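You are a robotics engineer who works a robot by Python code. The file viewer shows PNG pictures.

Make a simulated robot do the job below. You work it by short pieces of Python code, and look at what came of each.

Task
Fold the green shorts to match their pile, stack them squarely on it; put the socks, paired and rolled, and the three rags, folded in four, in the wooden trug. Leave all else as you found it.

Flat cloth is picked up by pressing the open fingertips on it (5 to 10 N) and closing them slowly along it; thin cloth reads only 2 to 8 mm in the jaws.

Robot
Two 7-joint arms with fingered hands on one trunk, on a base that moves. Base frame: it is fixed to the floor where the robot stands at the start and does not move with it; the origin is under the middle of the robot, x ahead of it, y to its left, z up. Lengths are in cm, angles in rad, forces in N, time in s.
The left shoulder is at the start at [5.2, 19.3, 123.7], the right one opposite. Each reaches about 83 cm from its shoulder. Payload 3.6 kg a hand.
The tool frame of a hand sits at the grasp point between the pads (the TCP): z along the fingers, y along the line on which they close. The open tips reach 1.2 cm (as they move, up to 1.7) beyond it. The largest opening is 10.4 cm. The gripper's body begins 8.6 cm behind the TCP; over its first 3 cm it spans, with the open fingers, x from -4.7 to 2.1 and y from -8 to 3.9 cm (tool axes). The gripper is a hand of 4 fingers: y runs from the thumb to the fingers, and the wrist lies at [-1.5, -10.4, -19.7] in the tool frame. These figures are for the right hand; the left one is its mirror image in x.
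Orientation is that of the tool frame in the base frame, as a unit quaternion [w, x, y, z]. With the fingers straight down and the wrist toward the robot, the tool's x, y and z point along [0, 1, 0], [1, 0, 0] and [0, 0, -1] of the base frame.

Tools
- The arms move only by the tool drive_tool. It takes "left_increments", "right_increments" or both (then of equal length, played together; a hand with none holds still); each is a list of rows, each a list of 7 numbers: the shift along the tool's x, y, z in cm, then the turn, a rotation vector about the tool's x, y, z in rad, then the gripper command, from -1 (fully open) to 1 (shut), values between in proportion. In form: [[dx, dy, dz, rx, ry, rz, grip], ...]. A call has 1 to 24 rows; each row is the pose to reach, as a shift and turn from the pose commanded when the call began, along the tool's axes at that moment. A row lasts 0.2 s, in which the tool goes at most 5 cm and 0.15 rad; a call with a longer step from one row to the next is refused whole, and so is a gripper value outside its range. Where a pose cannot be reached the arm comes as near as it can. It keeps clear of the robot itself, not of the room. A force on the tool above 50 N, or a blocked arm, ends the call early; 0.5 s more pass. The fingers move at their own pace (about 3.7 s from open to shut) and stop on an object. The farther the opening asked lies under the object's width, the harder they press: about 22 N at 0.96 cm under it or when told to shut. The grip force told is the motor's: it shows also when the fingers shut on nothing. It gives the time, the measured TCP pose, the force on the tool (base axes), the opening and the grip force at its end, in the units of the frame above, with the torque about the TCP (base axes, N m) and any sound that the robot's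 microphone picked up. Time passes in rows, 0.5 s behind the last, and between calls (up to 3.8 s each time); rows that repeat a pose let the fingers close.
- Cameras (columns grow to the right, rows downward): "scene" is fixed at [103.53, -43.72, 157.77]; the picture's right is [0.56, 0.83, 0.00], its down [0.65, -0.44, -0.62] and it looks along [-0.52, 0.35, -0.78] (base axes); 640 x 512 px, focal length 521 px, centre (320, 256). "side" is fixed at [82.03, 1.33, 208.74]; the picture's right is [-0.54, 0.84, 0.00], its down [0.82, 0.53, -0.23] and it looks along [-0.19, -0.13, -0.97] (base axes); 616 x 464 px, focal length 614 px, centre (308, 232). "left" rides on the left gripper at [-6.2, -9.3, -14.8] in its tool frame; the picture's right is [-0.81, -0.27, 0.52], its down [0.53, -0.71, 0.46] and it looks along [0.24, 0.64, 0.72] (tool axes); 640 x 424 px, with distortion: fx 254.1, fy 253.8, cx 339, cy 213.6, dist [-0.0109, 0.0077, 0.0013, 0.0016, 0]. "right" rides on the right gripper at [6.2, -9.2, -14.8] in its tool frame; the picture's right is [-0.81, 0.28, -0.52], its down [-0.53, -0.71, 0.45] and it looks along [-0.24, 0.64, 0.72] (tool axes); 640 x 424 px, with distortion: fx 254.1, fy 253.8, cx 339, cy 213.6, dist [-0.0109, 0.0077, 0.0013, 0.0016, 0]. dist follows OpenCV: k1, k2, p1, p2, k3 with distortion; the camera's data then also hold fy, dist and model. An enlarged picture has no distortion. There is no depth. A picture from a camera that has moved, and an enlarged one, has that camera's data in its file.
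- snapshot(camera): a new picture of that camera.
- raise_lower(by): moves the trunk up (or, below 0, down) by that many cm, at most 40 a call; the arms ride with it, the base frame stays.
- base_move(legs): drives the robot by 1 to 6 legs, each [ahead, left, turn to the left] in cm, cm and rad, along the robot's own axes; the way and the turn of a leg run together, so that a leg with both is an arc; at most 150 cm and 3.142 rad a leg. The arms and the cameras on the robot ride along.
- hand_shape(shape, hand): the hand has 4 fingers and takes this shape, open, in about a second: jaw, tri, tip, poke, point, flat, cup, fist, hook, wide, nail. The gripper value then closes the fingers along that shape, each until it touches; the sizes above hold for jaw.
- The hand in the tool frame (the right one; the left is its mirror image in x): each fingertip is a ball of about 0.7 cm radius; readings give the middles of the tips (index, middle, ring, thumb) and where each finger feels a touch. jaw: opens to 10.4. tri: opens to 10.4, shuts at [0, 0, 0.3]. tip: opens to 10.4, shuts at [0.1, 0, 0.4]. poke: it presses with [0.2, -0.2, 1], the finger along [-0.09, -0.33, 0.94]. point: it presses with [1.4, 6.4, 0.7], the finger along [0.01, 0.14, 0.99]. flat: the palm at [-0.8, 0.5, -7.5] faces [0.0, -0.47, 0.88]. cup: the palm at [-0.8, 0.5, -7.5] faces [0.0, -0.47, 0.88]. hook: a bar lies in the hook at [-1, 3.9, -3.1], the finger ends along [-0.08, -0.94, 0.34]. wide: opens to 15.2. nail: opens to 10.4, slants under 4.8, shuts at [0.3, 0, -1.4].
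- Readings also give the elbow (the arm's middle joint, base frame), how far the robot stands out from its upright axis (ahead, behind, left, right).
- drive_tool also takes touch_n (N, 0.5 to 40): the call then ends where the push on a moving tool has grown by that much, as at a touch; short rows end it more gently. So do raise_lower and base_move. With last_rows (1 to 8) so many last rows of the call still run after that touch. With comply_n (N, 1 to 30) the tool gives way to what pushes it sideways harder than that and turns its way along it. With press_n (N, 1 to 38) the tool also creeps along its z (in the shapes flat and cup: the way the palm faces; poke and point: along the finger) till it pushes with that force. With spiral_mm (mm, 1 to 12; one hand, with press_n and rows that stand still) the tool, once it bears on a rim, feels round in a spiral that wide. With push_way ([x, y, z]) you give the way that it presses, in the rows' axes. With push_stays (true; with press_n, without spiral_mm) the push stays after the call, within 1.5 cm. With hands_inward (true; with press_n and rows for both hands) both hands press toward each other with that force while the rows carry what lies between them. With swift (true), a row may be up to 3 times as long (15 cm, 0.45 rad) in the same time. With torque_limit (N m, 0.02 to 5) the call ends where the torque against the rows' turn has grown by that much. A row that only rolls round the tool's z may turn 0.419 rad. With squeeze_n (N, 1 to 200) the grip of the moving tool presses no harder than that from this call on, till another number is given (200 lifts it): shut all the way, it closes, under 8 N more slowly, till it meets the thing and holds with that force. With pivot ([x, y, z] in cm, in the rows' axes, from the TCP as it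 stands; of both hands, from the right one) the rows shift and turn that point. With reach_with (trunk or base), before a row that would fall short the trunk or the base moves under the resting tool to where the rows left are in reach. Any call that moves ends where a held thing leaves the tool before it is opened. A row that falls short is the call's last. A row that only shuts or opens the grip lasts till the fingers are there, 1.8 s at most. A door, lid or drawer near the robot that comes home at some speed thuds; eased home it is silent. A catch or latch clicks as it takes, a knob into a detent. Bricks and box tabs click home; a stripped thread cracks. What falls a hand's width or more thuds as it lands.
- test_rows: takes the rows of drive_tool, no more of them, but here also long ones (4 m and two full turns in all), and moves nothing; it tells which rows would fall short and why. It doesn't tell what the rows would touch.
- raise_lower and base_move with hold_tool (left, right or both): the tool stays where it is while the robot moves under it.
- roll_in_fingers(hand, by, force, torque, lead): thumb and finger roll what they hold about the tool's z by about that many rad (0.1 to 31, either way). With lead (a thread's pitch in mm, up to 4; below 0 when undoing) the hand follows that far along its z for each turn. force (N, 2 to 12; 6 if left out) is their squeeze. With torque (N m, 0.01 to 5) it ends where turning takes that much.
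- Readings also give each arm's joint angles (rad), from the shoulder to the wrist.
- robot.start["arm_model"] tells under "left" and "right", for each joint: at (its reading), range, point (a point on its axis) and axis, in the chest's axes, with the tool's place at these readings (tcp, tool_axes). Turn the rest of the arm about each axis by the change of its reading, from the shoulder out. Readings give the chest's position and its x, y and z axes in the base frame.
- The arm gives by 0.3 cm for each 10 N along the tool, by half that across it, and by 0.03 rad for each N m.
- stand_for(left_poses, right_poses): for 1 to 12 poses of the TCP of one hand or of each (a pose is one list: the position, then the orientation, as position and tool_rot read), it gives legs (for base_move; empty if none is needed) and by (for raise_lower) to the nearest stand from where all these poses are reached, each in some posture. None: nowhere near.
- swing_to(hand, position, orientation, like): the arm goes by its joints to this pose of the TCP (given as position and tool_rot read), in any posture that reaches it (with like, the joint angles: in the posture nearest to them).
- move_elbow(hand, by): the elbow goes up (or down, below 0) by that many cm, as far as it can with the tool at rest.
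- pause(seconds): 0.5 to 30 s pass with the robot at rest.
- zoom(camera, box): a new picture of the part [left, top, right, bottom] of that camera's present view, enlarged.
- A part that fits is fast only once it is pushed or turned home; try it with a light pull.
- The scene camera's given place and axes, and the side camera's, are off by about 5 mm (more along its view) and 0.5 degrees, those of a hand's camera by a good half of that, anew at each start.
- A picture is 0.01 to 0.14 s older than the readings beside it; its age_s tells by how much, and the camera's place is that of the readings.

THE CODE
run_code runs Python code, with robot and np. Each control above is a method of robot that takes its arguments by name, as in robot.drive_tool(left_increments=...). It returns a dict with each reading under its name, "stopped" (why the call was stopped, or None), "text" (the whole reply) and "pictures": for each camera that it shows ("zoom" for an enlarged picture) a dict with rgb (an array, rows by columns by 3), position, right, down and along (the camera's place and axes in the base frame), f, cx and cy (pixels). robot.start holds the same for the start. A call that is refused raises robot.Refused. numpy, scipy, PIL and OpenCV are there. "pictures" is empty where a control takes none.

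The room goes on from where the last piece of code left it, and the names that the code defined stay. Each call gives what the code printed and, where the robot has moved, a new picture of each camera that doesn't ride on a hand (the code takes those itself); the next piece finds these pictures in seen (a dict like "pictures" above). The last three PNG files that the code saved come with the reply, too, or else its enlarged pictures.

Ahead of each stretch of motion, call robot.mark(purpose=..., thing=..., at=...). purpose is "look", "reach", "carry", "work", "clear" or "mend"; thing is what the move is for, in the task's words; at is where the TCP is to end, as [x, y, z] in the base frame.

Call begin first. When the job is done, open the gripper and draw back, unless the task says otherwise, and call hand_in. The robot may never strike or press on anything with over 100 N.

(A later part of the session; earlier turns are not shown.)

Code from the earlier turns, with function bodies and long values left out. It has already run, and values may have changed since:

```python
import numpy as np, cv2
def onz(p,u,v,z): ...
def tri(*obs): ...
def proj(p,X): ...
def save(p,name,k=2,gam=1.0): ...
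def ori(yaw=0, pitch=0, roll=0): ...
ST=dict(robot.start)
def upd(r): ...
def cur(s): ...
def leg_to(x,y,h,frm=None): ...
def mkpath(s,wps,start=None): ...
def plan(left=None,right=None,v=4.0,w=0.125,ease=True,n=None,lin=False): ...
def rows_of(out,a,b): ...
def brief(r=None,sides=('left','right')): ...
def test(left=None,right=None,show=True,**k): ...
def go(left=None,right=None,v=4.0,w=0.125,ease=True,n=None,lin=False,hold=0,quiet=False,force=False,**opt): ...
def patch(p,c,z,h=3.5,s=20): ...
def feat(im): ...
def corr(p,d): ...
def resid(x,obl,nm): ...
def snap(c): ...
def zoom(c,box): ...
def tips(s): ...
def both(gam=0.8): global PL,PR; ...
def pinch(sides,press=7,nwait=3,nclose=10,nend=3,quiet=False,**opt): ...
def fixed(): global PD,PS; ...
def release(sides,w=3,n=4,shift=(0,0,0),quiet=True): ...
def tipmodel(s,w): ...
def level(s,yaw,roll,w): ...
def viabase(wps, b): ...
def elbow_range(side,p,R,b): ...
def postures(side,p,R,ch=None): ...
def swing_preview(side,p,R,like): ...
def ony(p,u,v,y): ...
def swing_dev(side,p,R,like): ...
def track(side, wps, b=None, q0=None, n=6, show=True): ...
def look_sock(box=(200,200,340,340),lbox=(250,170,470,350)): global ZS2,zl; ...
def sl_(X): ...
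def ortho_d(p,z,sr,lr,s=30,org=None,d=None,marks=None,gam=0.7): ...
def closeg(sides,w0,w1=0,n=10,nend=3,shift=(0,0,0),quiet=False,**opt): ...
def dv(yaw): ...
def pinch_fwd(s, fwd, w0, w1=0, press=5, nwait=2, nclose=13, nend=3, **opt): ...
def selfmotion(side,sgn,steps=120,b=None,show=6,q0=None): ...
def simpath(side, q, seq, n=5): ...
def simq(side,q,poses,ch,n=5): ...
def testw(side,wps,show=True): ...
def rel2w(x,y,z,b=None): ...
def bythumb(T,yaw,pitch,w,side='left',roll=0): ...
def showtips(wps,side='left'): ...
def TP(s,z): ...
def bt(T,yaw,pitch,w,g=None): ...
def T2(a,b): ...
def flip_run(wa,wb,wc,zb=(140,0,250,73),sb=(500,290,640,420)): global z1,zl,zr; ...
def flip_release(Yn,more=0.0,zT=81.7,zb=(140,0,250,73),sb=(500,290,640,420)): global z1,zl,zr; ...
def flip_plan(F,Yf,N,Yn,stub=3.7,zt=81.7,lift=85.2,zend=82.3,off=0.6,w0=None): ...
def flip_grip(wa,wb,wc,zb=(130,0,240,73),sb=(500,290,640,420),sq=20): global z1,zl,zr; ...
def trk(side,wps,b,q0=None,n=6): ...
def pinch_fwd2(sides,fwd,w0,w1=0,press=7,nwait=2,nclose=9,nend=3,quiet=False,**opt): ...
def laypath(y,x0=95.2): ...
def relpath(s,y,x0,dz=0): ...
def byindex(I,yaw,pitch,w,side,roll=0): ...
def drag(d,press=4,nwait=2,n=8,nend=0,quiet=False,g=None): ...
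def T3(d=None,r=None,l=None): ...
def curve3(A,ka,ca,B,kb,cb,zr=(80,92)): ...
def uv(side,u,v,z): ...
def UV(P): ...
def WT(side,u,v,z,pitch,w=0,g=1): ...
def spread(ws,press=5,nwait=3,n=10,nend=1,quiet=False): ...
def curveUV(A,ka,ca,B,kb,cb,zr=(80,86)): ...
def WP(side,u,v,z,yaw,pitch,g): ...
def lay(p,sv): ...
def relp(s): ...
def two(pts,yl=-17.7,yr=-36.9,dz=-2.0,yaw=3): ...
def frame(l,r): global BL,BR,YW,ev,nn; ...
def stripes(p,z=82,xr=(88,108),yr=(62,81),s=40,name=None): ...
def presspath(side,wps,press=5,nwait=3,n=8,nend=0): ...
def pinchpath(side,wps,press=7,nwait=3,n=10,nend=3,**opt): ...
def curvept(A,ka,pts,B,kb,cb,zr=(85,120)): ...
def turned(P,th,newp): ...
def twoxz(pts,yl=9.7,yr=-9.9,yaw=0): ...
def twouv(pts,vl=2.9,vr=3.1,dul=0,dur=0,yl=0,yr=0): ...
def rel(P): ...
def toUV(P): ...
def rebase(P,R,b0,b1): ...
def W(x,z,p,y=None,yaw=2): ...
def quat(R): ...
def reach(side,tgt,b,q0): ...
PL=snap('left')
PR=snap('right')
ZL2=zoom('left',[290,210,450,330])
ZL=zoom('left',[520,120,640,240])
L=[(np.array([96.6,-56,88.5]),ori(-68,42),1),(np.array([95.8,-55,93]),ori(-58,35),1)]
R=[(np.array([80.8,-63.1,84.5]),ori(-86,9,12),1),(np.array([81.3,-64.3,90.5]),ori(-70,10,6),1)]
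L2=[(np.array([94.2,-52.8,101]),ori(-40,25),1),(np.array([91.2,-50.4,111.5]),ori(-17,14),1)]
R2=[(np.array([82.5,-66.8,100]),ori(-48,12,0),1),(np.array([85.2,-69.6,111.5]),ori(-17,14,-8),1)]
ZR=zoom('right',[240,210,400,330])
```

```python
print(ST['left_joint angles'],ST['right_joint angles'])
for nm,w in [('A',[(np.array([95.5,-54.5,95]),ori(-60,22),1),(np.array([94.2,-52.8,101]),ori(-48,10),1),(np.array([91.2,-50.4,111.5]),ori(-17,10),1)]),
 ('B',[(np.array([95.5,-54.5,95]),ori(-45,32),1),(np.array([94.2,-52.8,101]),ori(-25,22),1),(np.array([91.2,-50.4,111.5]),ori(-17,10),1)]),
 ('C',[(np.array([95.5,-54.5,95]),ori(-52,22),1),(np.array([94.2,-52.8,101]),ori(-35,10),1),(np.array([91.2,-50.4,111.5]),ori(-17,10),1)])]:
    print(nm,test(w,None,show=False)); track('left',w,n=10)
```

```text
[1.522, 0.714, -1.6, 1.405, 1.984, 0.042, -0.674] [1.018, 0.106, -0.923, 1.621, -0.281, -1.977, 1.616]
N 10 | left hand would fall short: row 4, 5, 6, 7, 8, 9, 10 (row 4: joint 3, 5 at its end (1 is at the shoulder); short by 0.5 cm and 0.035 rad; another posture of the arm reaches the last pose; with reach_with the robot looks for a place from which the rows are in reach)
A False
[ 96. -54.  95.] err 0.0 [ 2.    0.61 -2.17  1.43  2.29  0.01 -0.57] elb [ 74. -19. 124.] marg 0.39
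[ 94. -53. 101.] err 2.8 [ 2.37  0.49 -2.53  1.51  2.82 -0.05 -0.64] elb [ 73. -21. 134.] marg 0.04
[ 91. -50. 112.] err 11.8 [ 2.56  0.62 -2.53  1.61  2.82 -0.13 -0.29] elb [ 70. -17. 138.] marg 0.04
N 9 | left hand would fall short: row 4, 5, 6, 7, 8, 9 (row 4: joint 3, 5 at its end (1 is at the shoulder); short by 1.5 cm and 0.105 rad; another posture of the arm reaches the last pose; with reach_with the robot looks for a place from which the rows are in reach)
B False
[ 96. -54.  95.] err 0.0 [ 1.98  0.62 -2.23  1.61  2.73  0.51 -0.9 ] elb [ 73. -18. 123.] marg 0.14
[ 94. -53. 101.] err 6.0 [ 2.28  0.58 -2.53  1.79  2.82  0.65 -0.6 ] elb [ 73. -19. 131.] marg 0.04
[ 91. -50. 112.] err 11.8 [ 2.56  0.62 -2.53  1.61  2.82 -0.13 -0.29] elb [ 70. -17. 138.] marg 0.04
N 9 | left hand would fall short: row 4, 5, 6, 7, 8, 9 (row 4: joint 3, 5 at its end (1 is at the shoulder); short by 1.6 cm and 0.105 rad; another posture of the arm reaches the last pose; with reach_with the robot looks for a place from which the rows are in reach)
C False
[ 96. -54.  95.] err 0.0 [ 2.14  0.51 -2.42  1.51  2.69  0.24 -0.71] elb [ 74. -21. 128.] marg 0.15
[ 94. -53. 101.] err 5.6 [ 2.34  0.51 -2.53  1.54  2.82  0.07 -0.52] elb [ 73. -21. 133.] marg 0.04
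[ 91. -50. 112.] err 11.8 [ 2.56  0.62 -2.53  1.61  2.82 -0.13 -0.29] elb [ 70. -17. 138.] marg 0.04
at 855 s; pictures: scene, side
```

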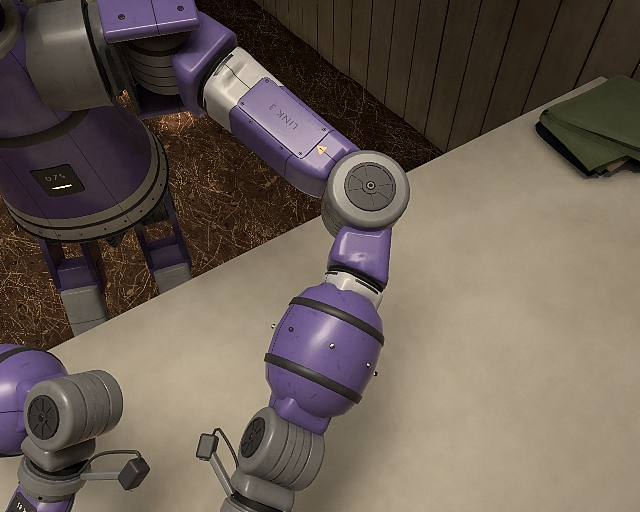

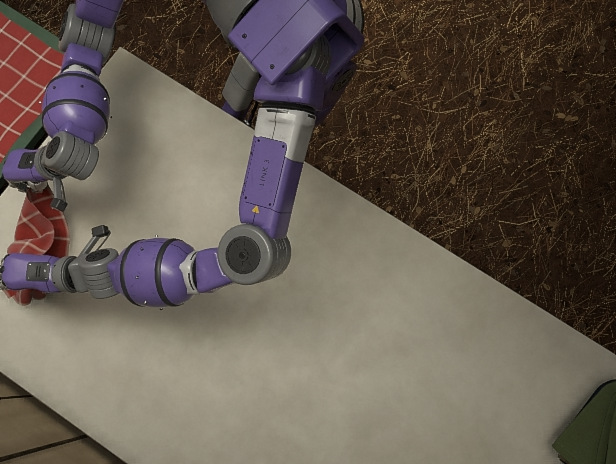

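```python
b=tuple(ST['robot x, y, heading'])
import itertools,time
res=[]; t0=time.time()
end=(np.array([91.2,-50.4,111.5]),ori(-17,10),1)
for y1,p1,r1,y2,p2,r2 in itertools.product((-62,-50),(22,34,44),(-20,0,20),(-45,-25),(10,25),(-20,0,20)):
    w=[(np.array([95.5,-54,96]),ori(y1,p1,r1),1),(np.array([94.2,-52.3,102]),ori(y2,p2,r2),1),end]
    out,q=trk('left',w,b,n=5)
    if max(o[0] for o in out)<0.3: res.append((min(o[1] for o in out),(y1,p1,r1,y2,p2,r2),q.round(2)))
print(time.time()-t0,len(res))
res.sort(key=lambda r:-r[0])
for r in res[:25]: print(r)
```

```text
21.462939739227295 41
(np.float64(0.64), (-62, 22, -20, -45, 10, 0), array([ 2.28,  0.68, -1.82,  1.88,  1.01, -1.19,  1.36]))
(np.float64(0.64), (-62, 22, -20, -45, 10, 20), array([ 2.18,  0.69, -1.69,  1.88,  0.97, -1.26,  1.31]))
(np.float64(0.64), (-62, 22, -20, -25, 10, 0), array([ 2.26,  0.68, -1.79,  1.88,  1.  , -1.21,  1.35]))
(np.float64(0.64), (-50, 44, -20, -45, 10, -20), array([ 2.3 ,  0.68, -1.84,  1.88,  1.01, -1.18,  1.37]))
(np.float64(0.63), (-62, 22, -20, -25, 10, 20), array([ 2.19,  0.69, -1.71,  1.88,  0.97, -1.25,  1.32]))
(np.float64(0.62), (-62, 22, -20, -45, 25, -20), array([ 2.23,  0.69, -1.76,  1.88,  0.99, -1.23,  1.34]))
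(np.float64(0.62), (-50, 34, -20, -45, 25, -20), array([ 2.28,  0.68, -1.83,  1.88,  1.01, -1.19,  1.36]))
(np.float64(0.62), (-50, 44, -20, -45, 25, -20), array([ 2.16,  0.7 , -1.67,  1.88,  0.96, -1.27,  1.3 ]))
(np.float64(0.61), (-62, 22, -20, -45, 25, 0), array([ 1.99,  0.69, -1.45,  1.88,  0.88, -1.39,  1.21]))
(np.float64(0.61), (-62, 34, -20, -45, 10, -20), array([ 2.22,  0.69, -1.75,  1.88,  0.98, -1.23,  1.33]))
(np.float64(0.61), (-62, 34, -20, -45, 10, 0), array([ 2.13,  0.7 , -1.63,  1.88,  0.95, -1.3 ,  1.28]))
(np.float64(0.61), (-62, 34, -20, -45, 10, 20), array([ 1.97,  0.69, -1.43,  1.88,  0.88, -1.4 ,  1.2 ]))
(np.float64(0.61), (-62, 34, -20, -45, 25, -20), array([ 2.1 ,  0.7 , -1.59,  1.88,  0.93, -1.32,  1.27]))
(np.float64(0.61), (-62, 34, -20, -25, 10, -20), array([ 2.18,  0.69, -1.69,  1.88,  0.97, -1.26,  1.31]))
(np.float64(0.61), (-62, 34, -20, -25, 10, 0), array([ 2.03,  0.7 , -1.51,  1.88,  0.91, -1.36,  1.24]))
(np.float64(0.61), (-62, 44, 0, -45, 25, -20), array([ 2.29,  0.68, -1.83,  1.88,  1.01, -1.19,  1.36]))
(np.float64(0.6), (-62, 22, -20, -45, 10, -20), array([ 2.37,  0.66, -1.93,  1.88,  1.04, -1.13,  1.4 ]))
(np.float64(0.6), (-62, 22, -20, -25, 10, -20), array([ 2.33,  0.67, -1.89,  1.88,  1.03, -1.15,  1.39]))
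(np.float64(0.57), (-62, 22, -20, -25, 25, 0), array([ 1.91,  0.68, -1.35,  1.88,  0.85, -1.44,  1.17]))
(np.float64(0.57), (-62, 34, -20, -25, 10, 20), array([ 1.92,  0.68, -1.36,  1.88,  0.85, -1.43,  1.17]))
(np.float64(0.56), (-62, 22, -20, -25, 25, -20), array([ 1.9 ,  0.68, -1.34,  1.88,  0.84, -1.44,  1.16]))
(np.float64(0.56), (-62, 22, -20, -25, 25, 20), array([ 1.9 ,  0.68, -1.34,  1.88,  0.84, -1.44,  1.16]))
(np.float64(0.56), (-62, 44, -20, -45, 10, -20), array([ 2.14,  0.7 , -1.64,  1.88,  0.95, -1.29,  1.29]))
(np.float64(0.56), (-62, 44, -20, -45, 10, 0), array([ 2.03,  0.7 , -1.51,  1.88,  0.9 , -1.36,  1.23]))
(np.float64(0.56), (-62, 44, -20, -45, 25, -20), array([ 2.02,  0.7 , -1.5 ,  1.88,  0.9 , -1.36,  1.23]))
at 855 s; pictures: none, as the robot has not moved
```

```python
L=[(np.array([95.5,-54,96]),ori(-62,35,-20),1),(np.array([94.2,-52.3,102]),ori(-42,18,-6),1),(np.array([91.2,-50.4,111.5]),ori(-17,12,0),1)]
R=[(np.array([81.8,-65.5,94.5]),ori(-60,13,3),1),(np.array([82.7,-67.2,101.5]),ori(-44,15,-2),1),(np.array([85.2,-69.6,111.5]),ori(-17,12,-8),1)]
print([np.linalg.norm(a[0]-b_[0]).round(1) for a,b_ in zip(L,R)])
track('left',L,n=8); track('right',R)
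ok=test(L,R,v=2.2,w=0.08)
if ok:
    go(L,R,v=2.2,w=0.08)
    print(ST['left_joint angles'],ST['right_joint angles'])
    both()
```

```text
[np.float64(17.9), np.float64(18.8), np.float64(20.1)]
[ 96. -54.  96.] err 0.0 [ 1.29  0.58 -0.96  1.06  2.27 -0.74 -1.1 ] elb [ 69. -18. 109.] marg 0.59
[ 94. -52. 102.] err 0.0 [ 1.79  0.8  -1.58  1.69  0.92 -0.6   0.79] elb [ 72. -13. 121.] marg 0.82
[ 91. -50. 112.] err 0.0 [ 2.    0.7  -1.5   1.89  0.85 -1.35  1.25] elb [ 73. -16. 126.] marg 0.62
[ 82. -66.  94.] err 0.0 [ 1.03  0.13 -0.87  1.73 -0.33 -1.97  1.36] elb [ 51. -71. 101.] marg 0.04
[ 83. -67. 102.] err 0.0 [ 1.15  0.22 -0.82  1.87 -0.17 -1.96  1.07] elb [ 53. -74. 103.] marg 0.05
[ 85. -70. 112.] err 0.0 [ 1.37  0.31 -0.66  1.87  0.25 -1.85  0.61] elb [ 55. -78. 110.] marg 0.15
N 21 | every row is in reach
>> left joints allow a turn about the tool's z of: [2.793, -2.443]
>> right joints allow a turn about the tool's z of: [0.349, -2.618]
>> stops so far: 1
left [ 91.15 -50.39 111.47] z [ 0.2  -0.06 -0.98] y [ 0.94 -0.28  0.2 ] F [0.4, 0.5, -0.8] w 0.07 ff 13.3 elb [73.0, -16.7, 124.1]
right [ 85.25 -69.63 111.43] z [ 0.16 -0.2  -0.97] y [ 0.94 -0.29  0.21] F [0.1, 0.1, -0.2] w 0.25 ff 6.3 elb [54.8, -79.9, 111.2]
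t 859.2 base [32.77, -42.99, -0.299] chest [35.66, -43.89, 124.65] pitch 0.366 [-46.7, 7.0]
[1.925, 0.693, -1.403, 1.892, 0.82, -1.407, 1.211] [1.426, 0.372, -0.747, 1.866, 0.333, -1.827, 0.703]
at 859 s; pictures: scene, side, a.png, b.png
```

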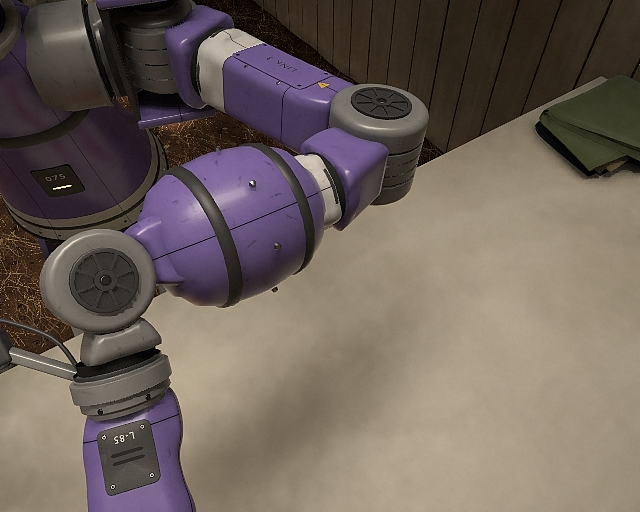

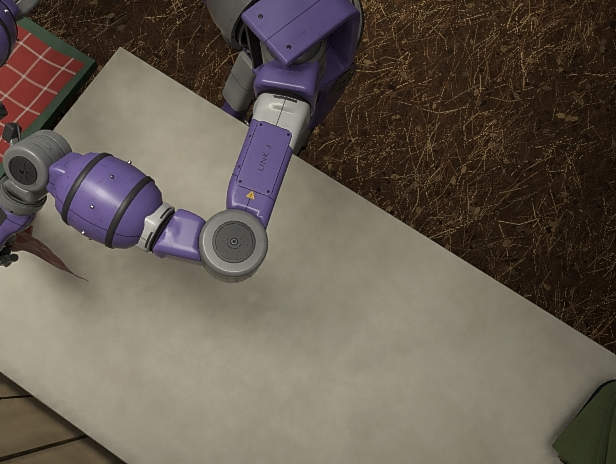

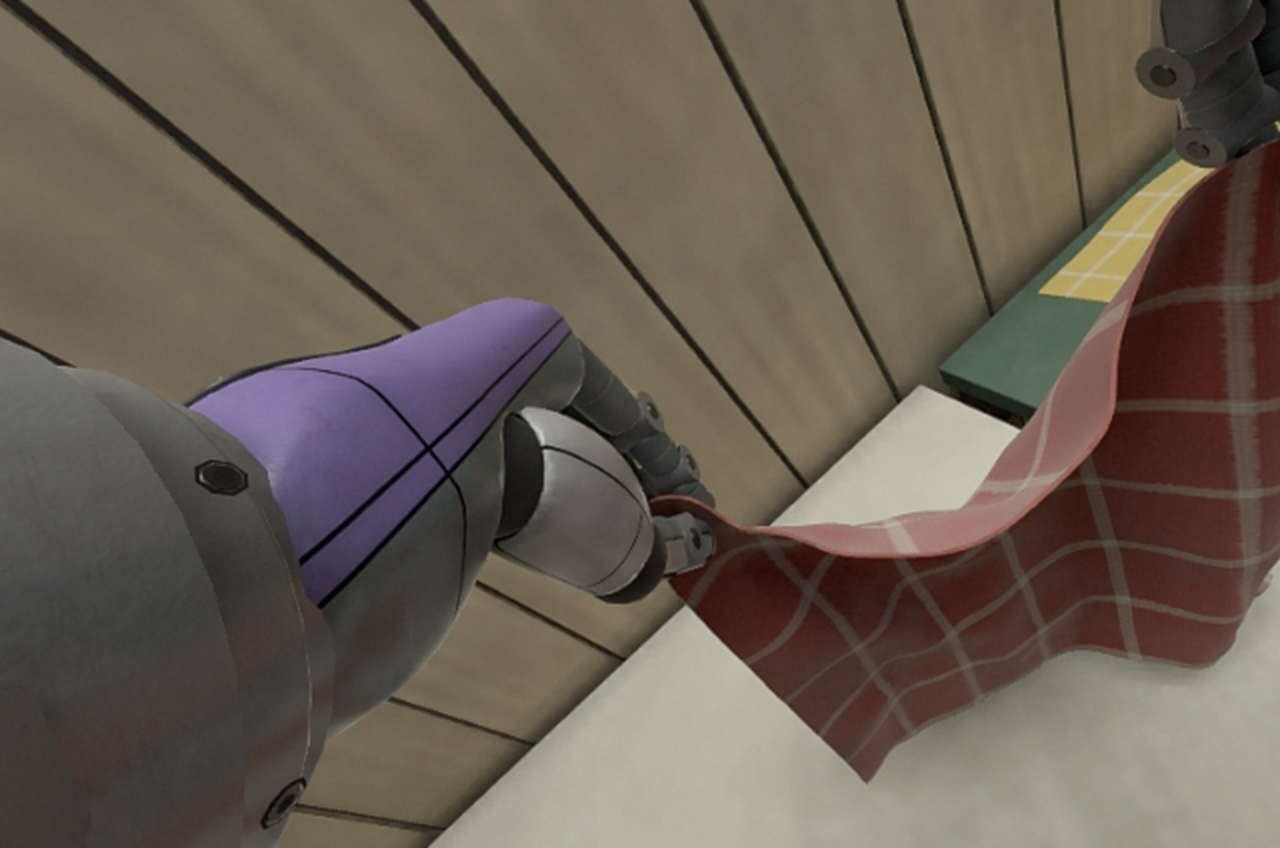

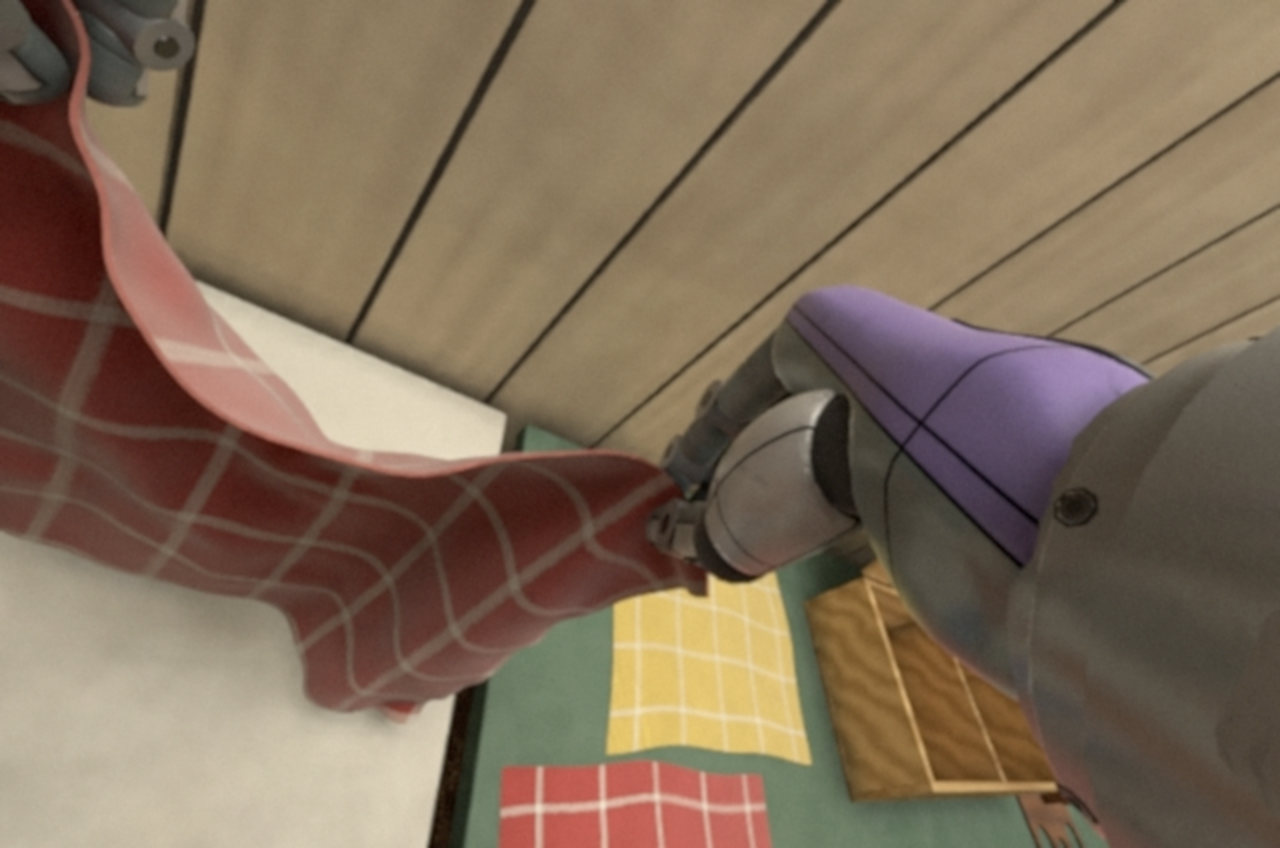

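```python
robot.mark(purpose='carry',thing='red rag',at=[80.5,10,111.5])
r=upd(robot.base_move(legs=[leg_to(22,2.5,-0.05)])); brief(r,('left','right')); print(r['stopped'])
both(); fixed()
u,v,_=proj(PS,[80,0,98]); p=zoom('scene',[u-120,v-110,u+120,v+110]); save(p,'c.png',1.7,0.8); ZS=p
```

```text
>> stops so far: 1
left [ 80.1    9.01 111.41] z [ 0.2  -0.01 -0.98] y [ 0.98 -0.05  0.2 ] F [0.0, 0.0, -0.2] w 0.07 ff 13.9 elb [54.4, 37.4, 124.1]
right [ 78.97 -11.08 111.44] z [ 0.2  -0.15 -0.97] y [ 0.98 -0.06  0.21] F [0.2, -0.1, -0.2] w 0.23 ff 6.1 elb [51.9, -28.2, 111.2]
t 864.0 base [21.22, 2.36, -0.055] chest [24.68, 2.03, 124.65] pitch 0.367 [-46.6, 7.0]
None
at 865 s; pictures: scene, side, a.png, b.png, c.png
```

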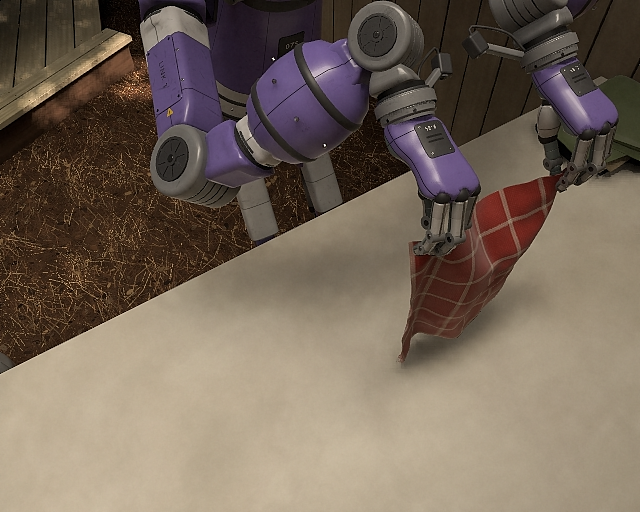

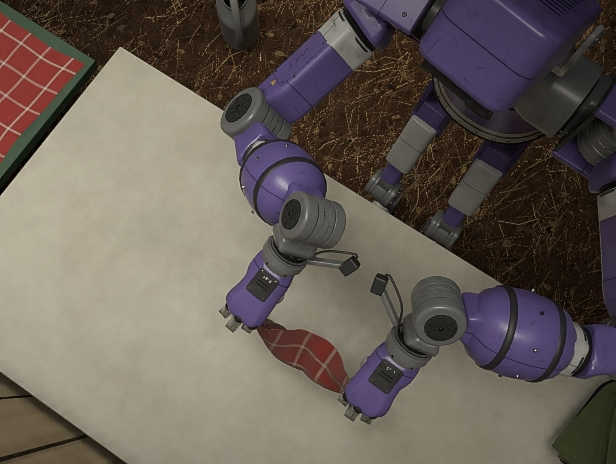

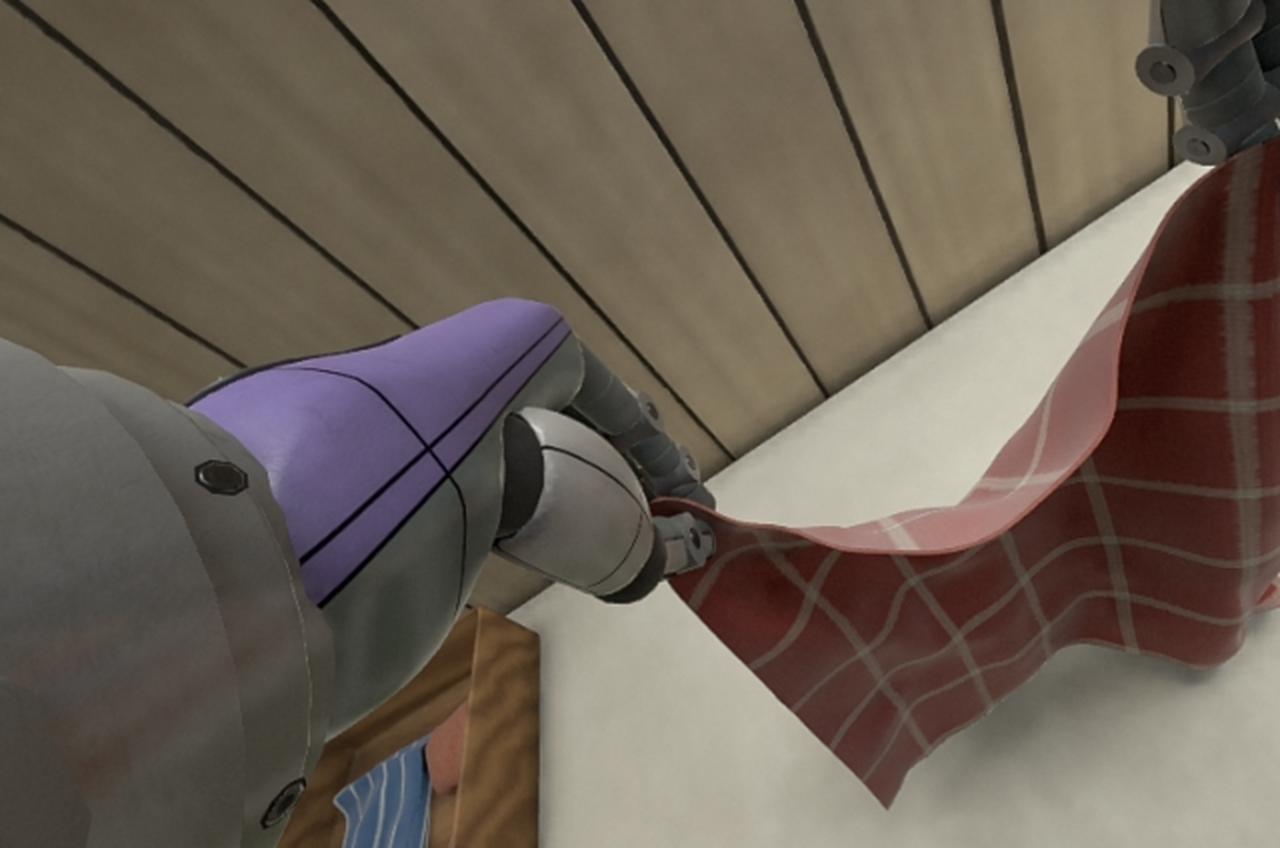

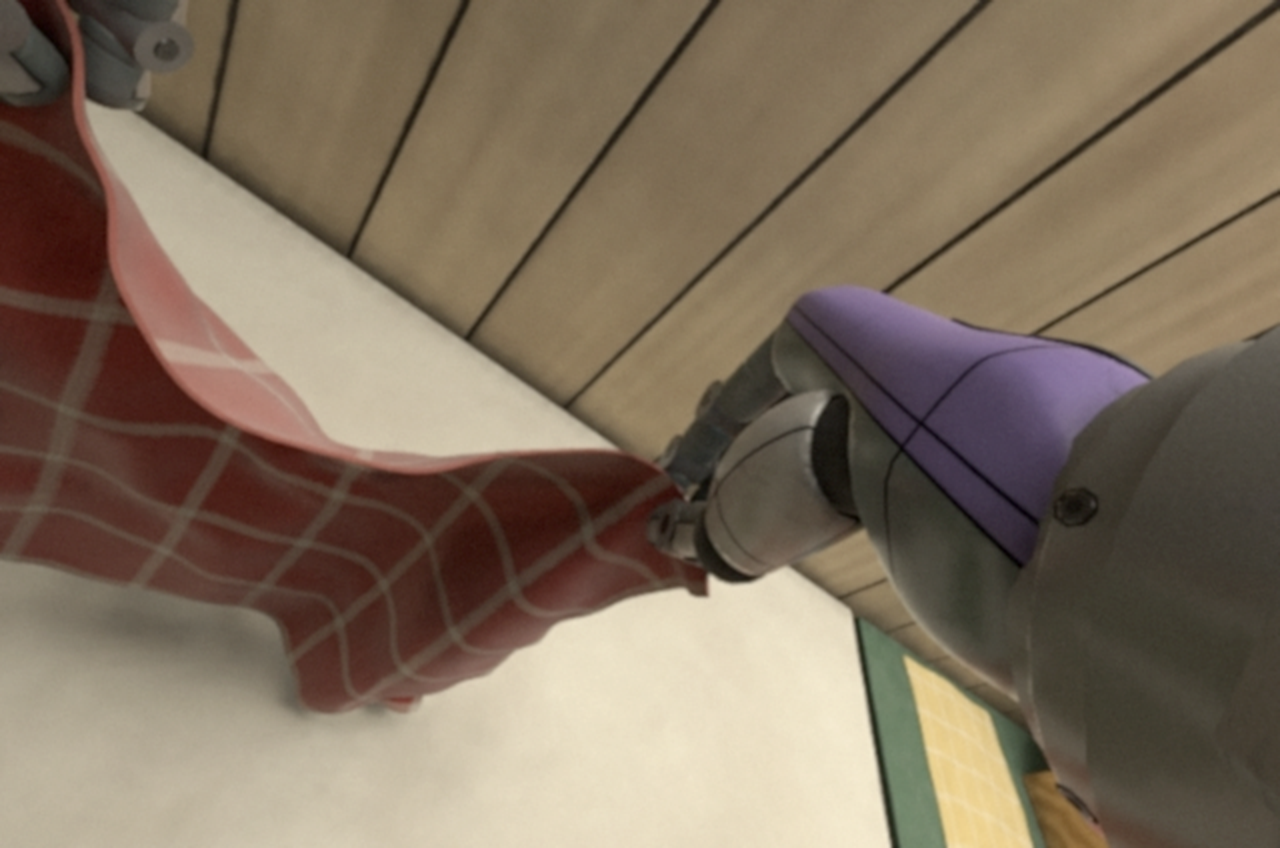

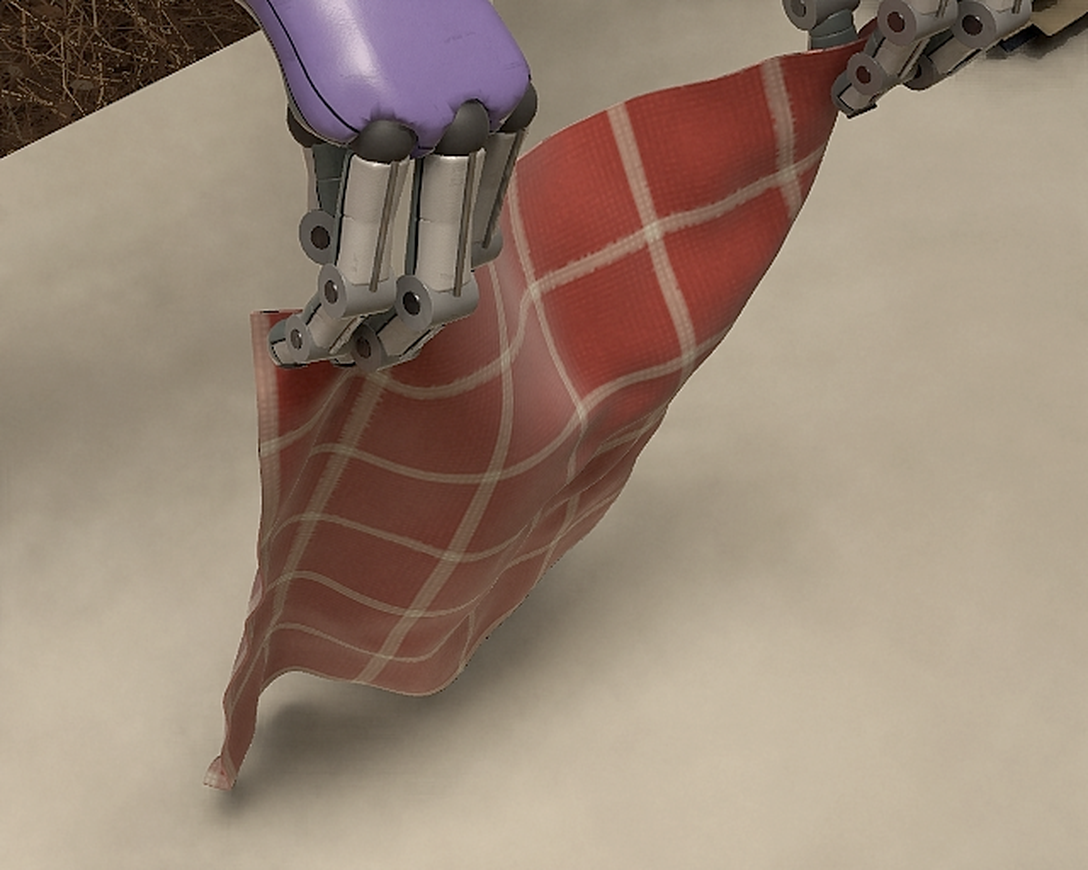

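```python
Z1=zoom('scene',[375,315,445,375]); save(Z1,'a.png',1.4,0.7)
Z2=zoom('right',[130,300,250,380]); save(Z2,'b.png',1.6,0.6)
k=1.7
pts={}
for nm,obs in [('s5',[(PL,752/2,527/2),(PR,110/2,212/2),(ZS,770/k,57/k)]),('s4',[(PL,905/2,552/2),(PR,163/2,350/2),(ZS,615/k,103/k)]),('s3',[(PL,1050/2,492/2),(PR,365/2,467/2),(ZS,512/k,170/k)]),('s2',[(PL,1125/2,322/2),(PR,500/2,455/2)]),('s1',[(PL,1245/2,158/2),(PR,672/2,476/2)]),('c1',[(PR,707/2,596/2),(ZS,252/k,313/k)]),('bl',[(PL,889/2,808/2)]),]:
    if len(obs)>1: pts[nm]=tri(*obs); print(nm,pts[nm])
print(tips('left'),tips('right'))
for z in (82,83,84,85): print(z,onz(PL,889/2,808/2,z).round(1))
ZZ=zoom('left',[310,230,390,310]); save(ZZ,'c.png',1.4,0.6)
```

```text
s5 (array([ 78.41,   6.58, 111.1 ]), [0.33, 0.95, 0.65])
s4 (array([ 76.12,   3.24, 109.63]), [0.06, 0.03, 0.03])
s3 (array([ 76.13,  -1.33, 108.98]), [0.42, 0.47, 0.11])
s2 (array([ 77.14,  -4.46, 111.75]), [0.17, 0.17])
s1 (array([ 79.96, -10.2 , 111.94]), [0.18, 0.18])
c1 (array([ 77.07, -13.39, 110.94]), [0.02, 0.02])
[[ 81.05   8.36 111.14]
 [ 80.77  10.   111.26]
 [ 80.41  11.74 111.52]
 [ 79.76   8.92 111.11]] [[ 79.91 -10.61 111.17]
 [ 79.78 -12.22 111.56]
 [ 79.08 -13.81 111.75]
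 [ 78.74 -11.09 111.2 ]]
82 [77.2 13.4 82. ]
83 [77.  13.2 83. ]
84 [76.8 12.9 84. ]
85 [76.6 12.7 85. ]
at 865 s; pictures: a.png, b.png, c.png
```

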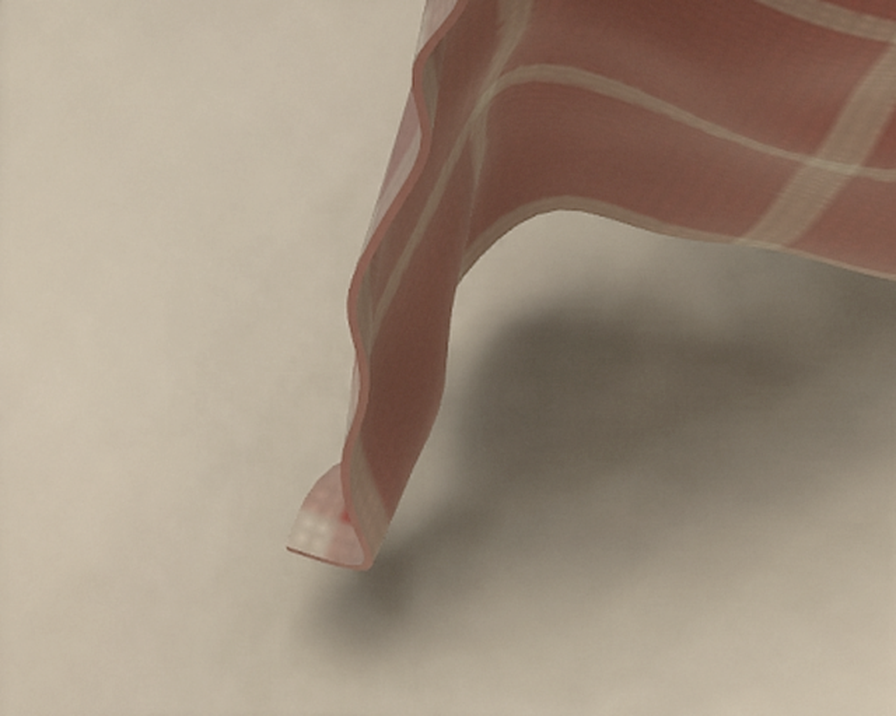

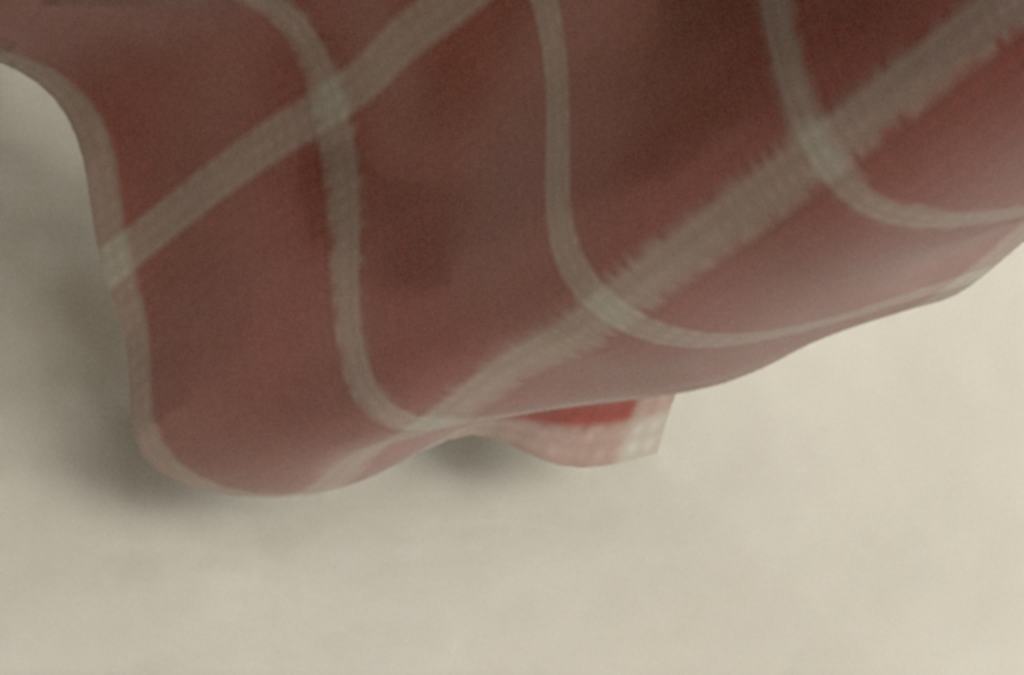

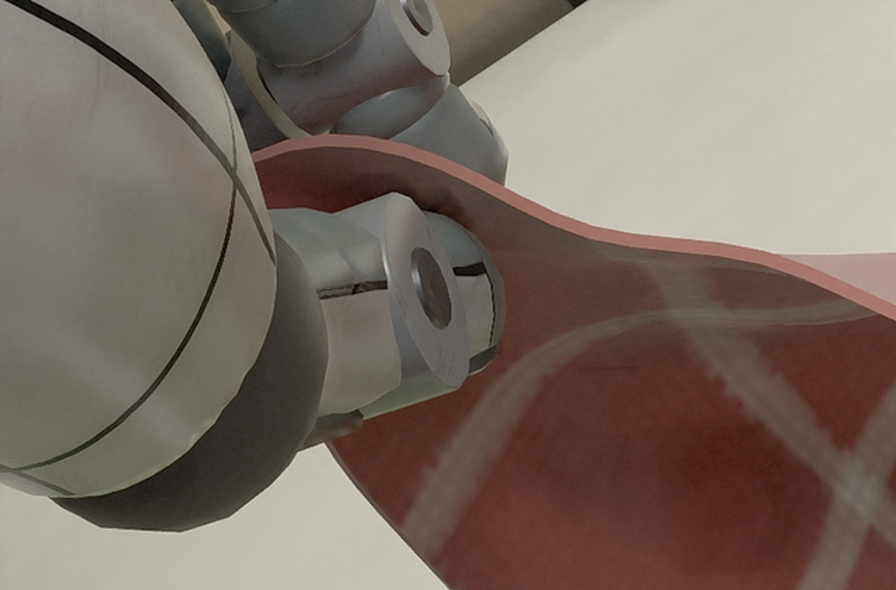

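```python
print('br',tri((Z1,287/1.4,548/1.4),(Z2,657/1.6,454/1.6)))
print('s2 bottom',tri((Z1,762/1.4,245/1.4),(Z2,110/1.6,268/1.6),(PL,1132/2,653/2)))
print('s3 bottom',tri((PL,1050/2,655/2),(PR,250/2,603/2)))
print('s4 bottom',tri((PL,990/2,708/2),(PR,138/2,584/2)))
print('s5 bottom',tri((PL,929/2,756/2),(PR,8/2,559/2)))
print('bump',tri((PL,1205/2,668/2),(PR,325/2,712/2)))
print(ST['left_joint angles'],ST['right_joint angles'])
```

```text
br (array([ 78.82, -12.73,  83.11]), [0.11, 0.11])
s2 bottom (array([78.79, -4.41, 82.85]), [0.17, 0.14, 0.07])
s3 bottom (array([80.58, -0.74, 83.46]), [0.21, 0.21])
s4 bottom (array([79.36,  4.25, 83.8 ]), [0.19, 0.19])
s5 bottom (array([78.64,  9.21, 83.27]), [0.18, 0.18])
bump (array([79.26, -9.39, 72.4 ]), [0.23, 0.23])
[1.925, 0.693, -1.405, 1.892, 0.82, -1.405, 1.21] [1.426, 0.372, -0.747, 1.868, 0.333, -1.827, 0.703]
at 865 s; pictures: none, as the robot has not moved
```

```python
def two(pts,yl=9.8,yr=-11.6,dzr=0.7,rr=-13,rl=0,yaw=0):
    return [(np.array([x,yl,z]),ori(yaw,p,rl),1) for x,z,p in pts],[(np.array([x,yr,z+dzr]),ori(yaw,p,rr),1) for x,z,p in pts]
L,R=two([(86,111,12),(89,109.3,12),(86,107,12),(81,106.1,11),(76,105.1,10),(71.5,102.3,8)])
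L2,R2=two([(68.5,98.5,6),(67.3,95.5,5)])
print(test(L+L2,R+R2,v=2.2)); track('right',R+R2); track('left',L+L2)
robot.mark(purpose='work',thing='red rag',at=[71.5,9.8,102.3])
go(L,R,v=2.0)
both()
u,v,_=proj(PS,[76,0,90]); p=zoom('scene',[u-120,v-110,u+120,v+110]); save(p,'c.png',1.7,0.8); ZS=p
```

```text
N 20 | every row is in reach
True
[ 86. -12. 112.] err 0.0 [ 1.54  0.3  -0.8   1.54  0.32 -1.63  0.56] elb [ 54. -26. 114.] marg 0.37
[ 89. -12. 110.] err 0.0 [ 1.55  0.26 -0.81  1.37  0.3  -1.52  0.54] elb [ 54. -25. 114.] marg 0.49
[ 86. -12. 108.] err 0.0 [ 1.46  0.32 -0.82  1.54  0.28 -1.57  0.59] elb [ 53. -26. 112.] marg 0.44
[ 81. -12. 107.] err 0.0 [ 1.38  0.38 -0.82  1.77  0.28 -1.7   0.65] elb [ 51. -28. 110.] marg 0.31
[ 76. -12. 106.] err 0.0 [ 1.31  0.44 -0.82  1.98  0.29 -1.82  0.71] elb [ 50. -30. 108.] marg 0.19
[ 72. -12. 103.] err 0.0 [ 1.21  0.48 -0.84  2.13  0.27 -1.89  0.76] elb [ 47. -31. 106.] marg 0.12
[ 68. -12.  99.] err 0.0 [ 1.11  0.52 -0.88  2.2   0.23 -1.88  0.81] elb [ 45. -32. 104.] marg 0.13
[ 67. -12.  96.] err 0.0 [ 1.04  0.54 -0.91  2.21  0.19 -1.84  0.84] elb [ 44. -32. 103.] marg 0.17
[ 86.  10. 111.] err 0.0 [ 1.92  0.61 -1.42  1.64  0.81 -1.31  1.13] elb [ 56.  35. 124.] marg 0.69
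[ 89.  10. 109.] err 0.0 [ 1.9   0.55 -1.43  1.49  0.79 -1.23  1.07] elb [ 56.  34. 123.] marg 0.78
[ 86.  10. 107.] err 0.0 [ 1.85  0.61 -1.45  1.64  0.74 -1.26  1.17] elb [ 56.  35. 122.] marg 0.74
[ 81.  10. 106.] err 0.0 [ 1.83  0.69 -1.45  1.86  0.71 -1.36  1.28] elb [ 54.  37. 122.] marg 0.65
[ 76.  10. 105.] err 0.0 [ 1.81  0.75 -1.46  2.06  0.7  -1.46  1.38] elb [ 53.  39. 121.] marg 0.46
[ 72.  10. 102.] err 0.0 [ 1.76  0.78 -1.5   2.2   0.66 -1.52  1.47] elb [ 53.  40. 120.] marg 0.31
[68. 10. 98.] err 0.0 [ 1.68  0.79 -1.55  2.26  0.58 -1.53  1.54] elb [ 52.  40. 118.] marg 0.25
[67. 10. 96.] err 0.0 [ 1.62  0.79 -1.59  2.26  0.51 -1.52  1.58] elb [ 52.  40. 116.] marg 0.25
>> left joints allow a turn about the tool's z of: [4.189, -1.571]
>> right joints allow a turn about the tool's z of: [0.175, -4.014]
>> stops so far: 1
left [ 71.5    9.84 102.35] z [ 0.14 -0.   -0.99] y [0.99 0.   0.14] F [0.1, 0.5, -0.2] w 0.07 ff 14.4 elb [52.5, 39.7, 119.6]
right [ 71.44 -11.54 103.  ] z [ 0.14 -0.23 -0.96] y [0.99 0.   0.14] F [0.3, 0.1, -0.1] w 0.16 ff 6.6 elb [47.3, -31.0, 106.2]
t 869.8 base [21.21, 2.38, -0.055] chest [24.63, 2.1, 124.65] pitch 0.366 [-46.6, 7.0]
at 870 s; pictures: scene, side, a.png, b.png, c.png
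```

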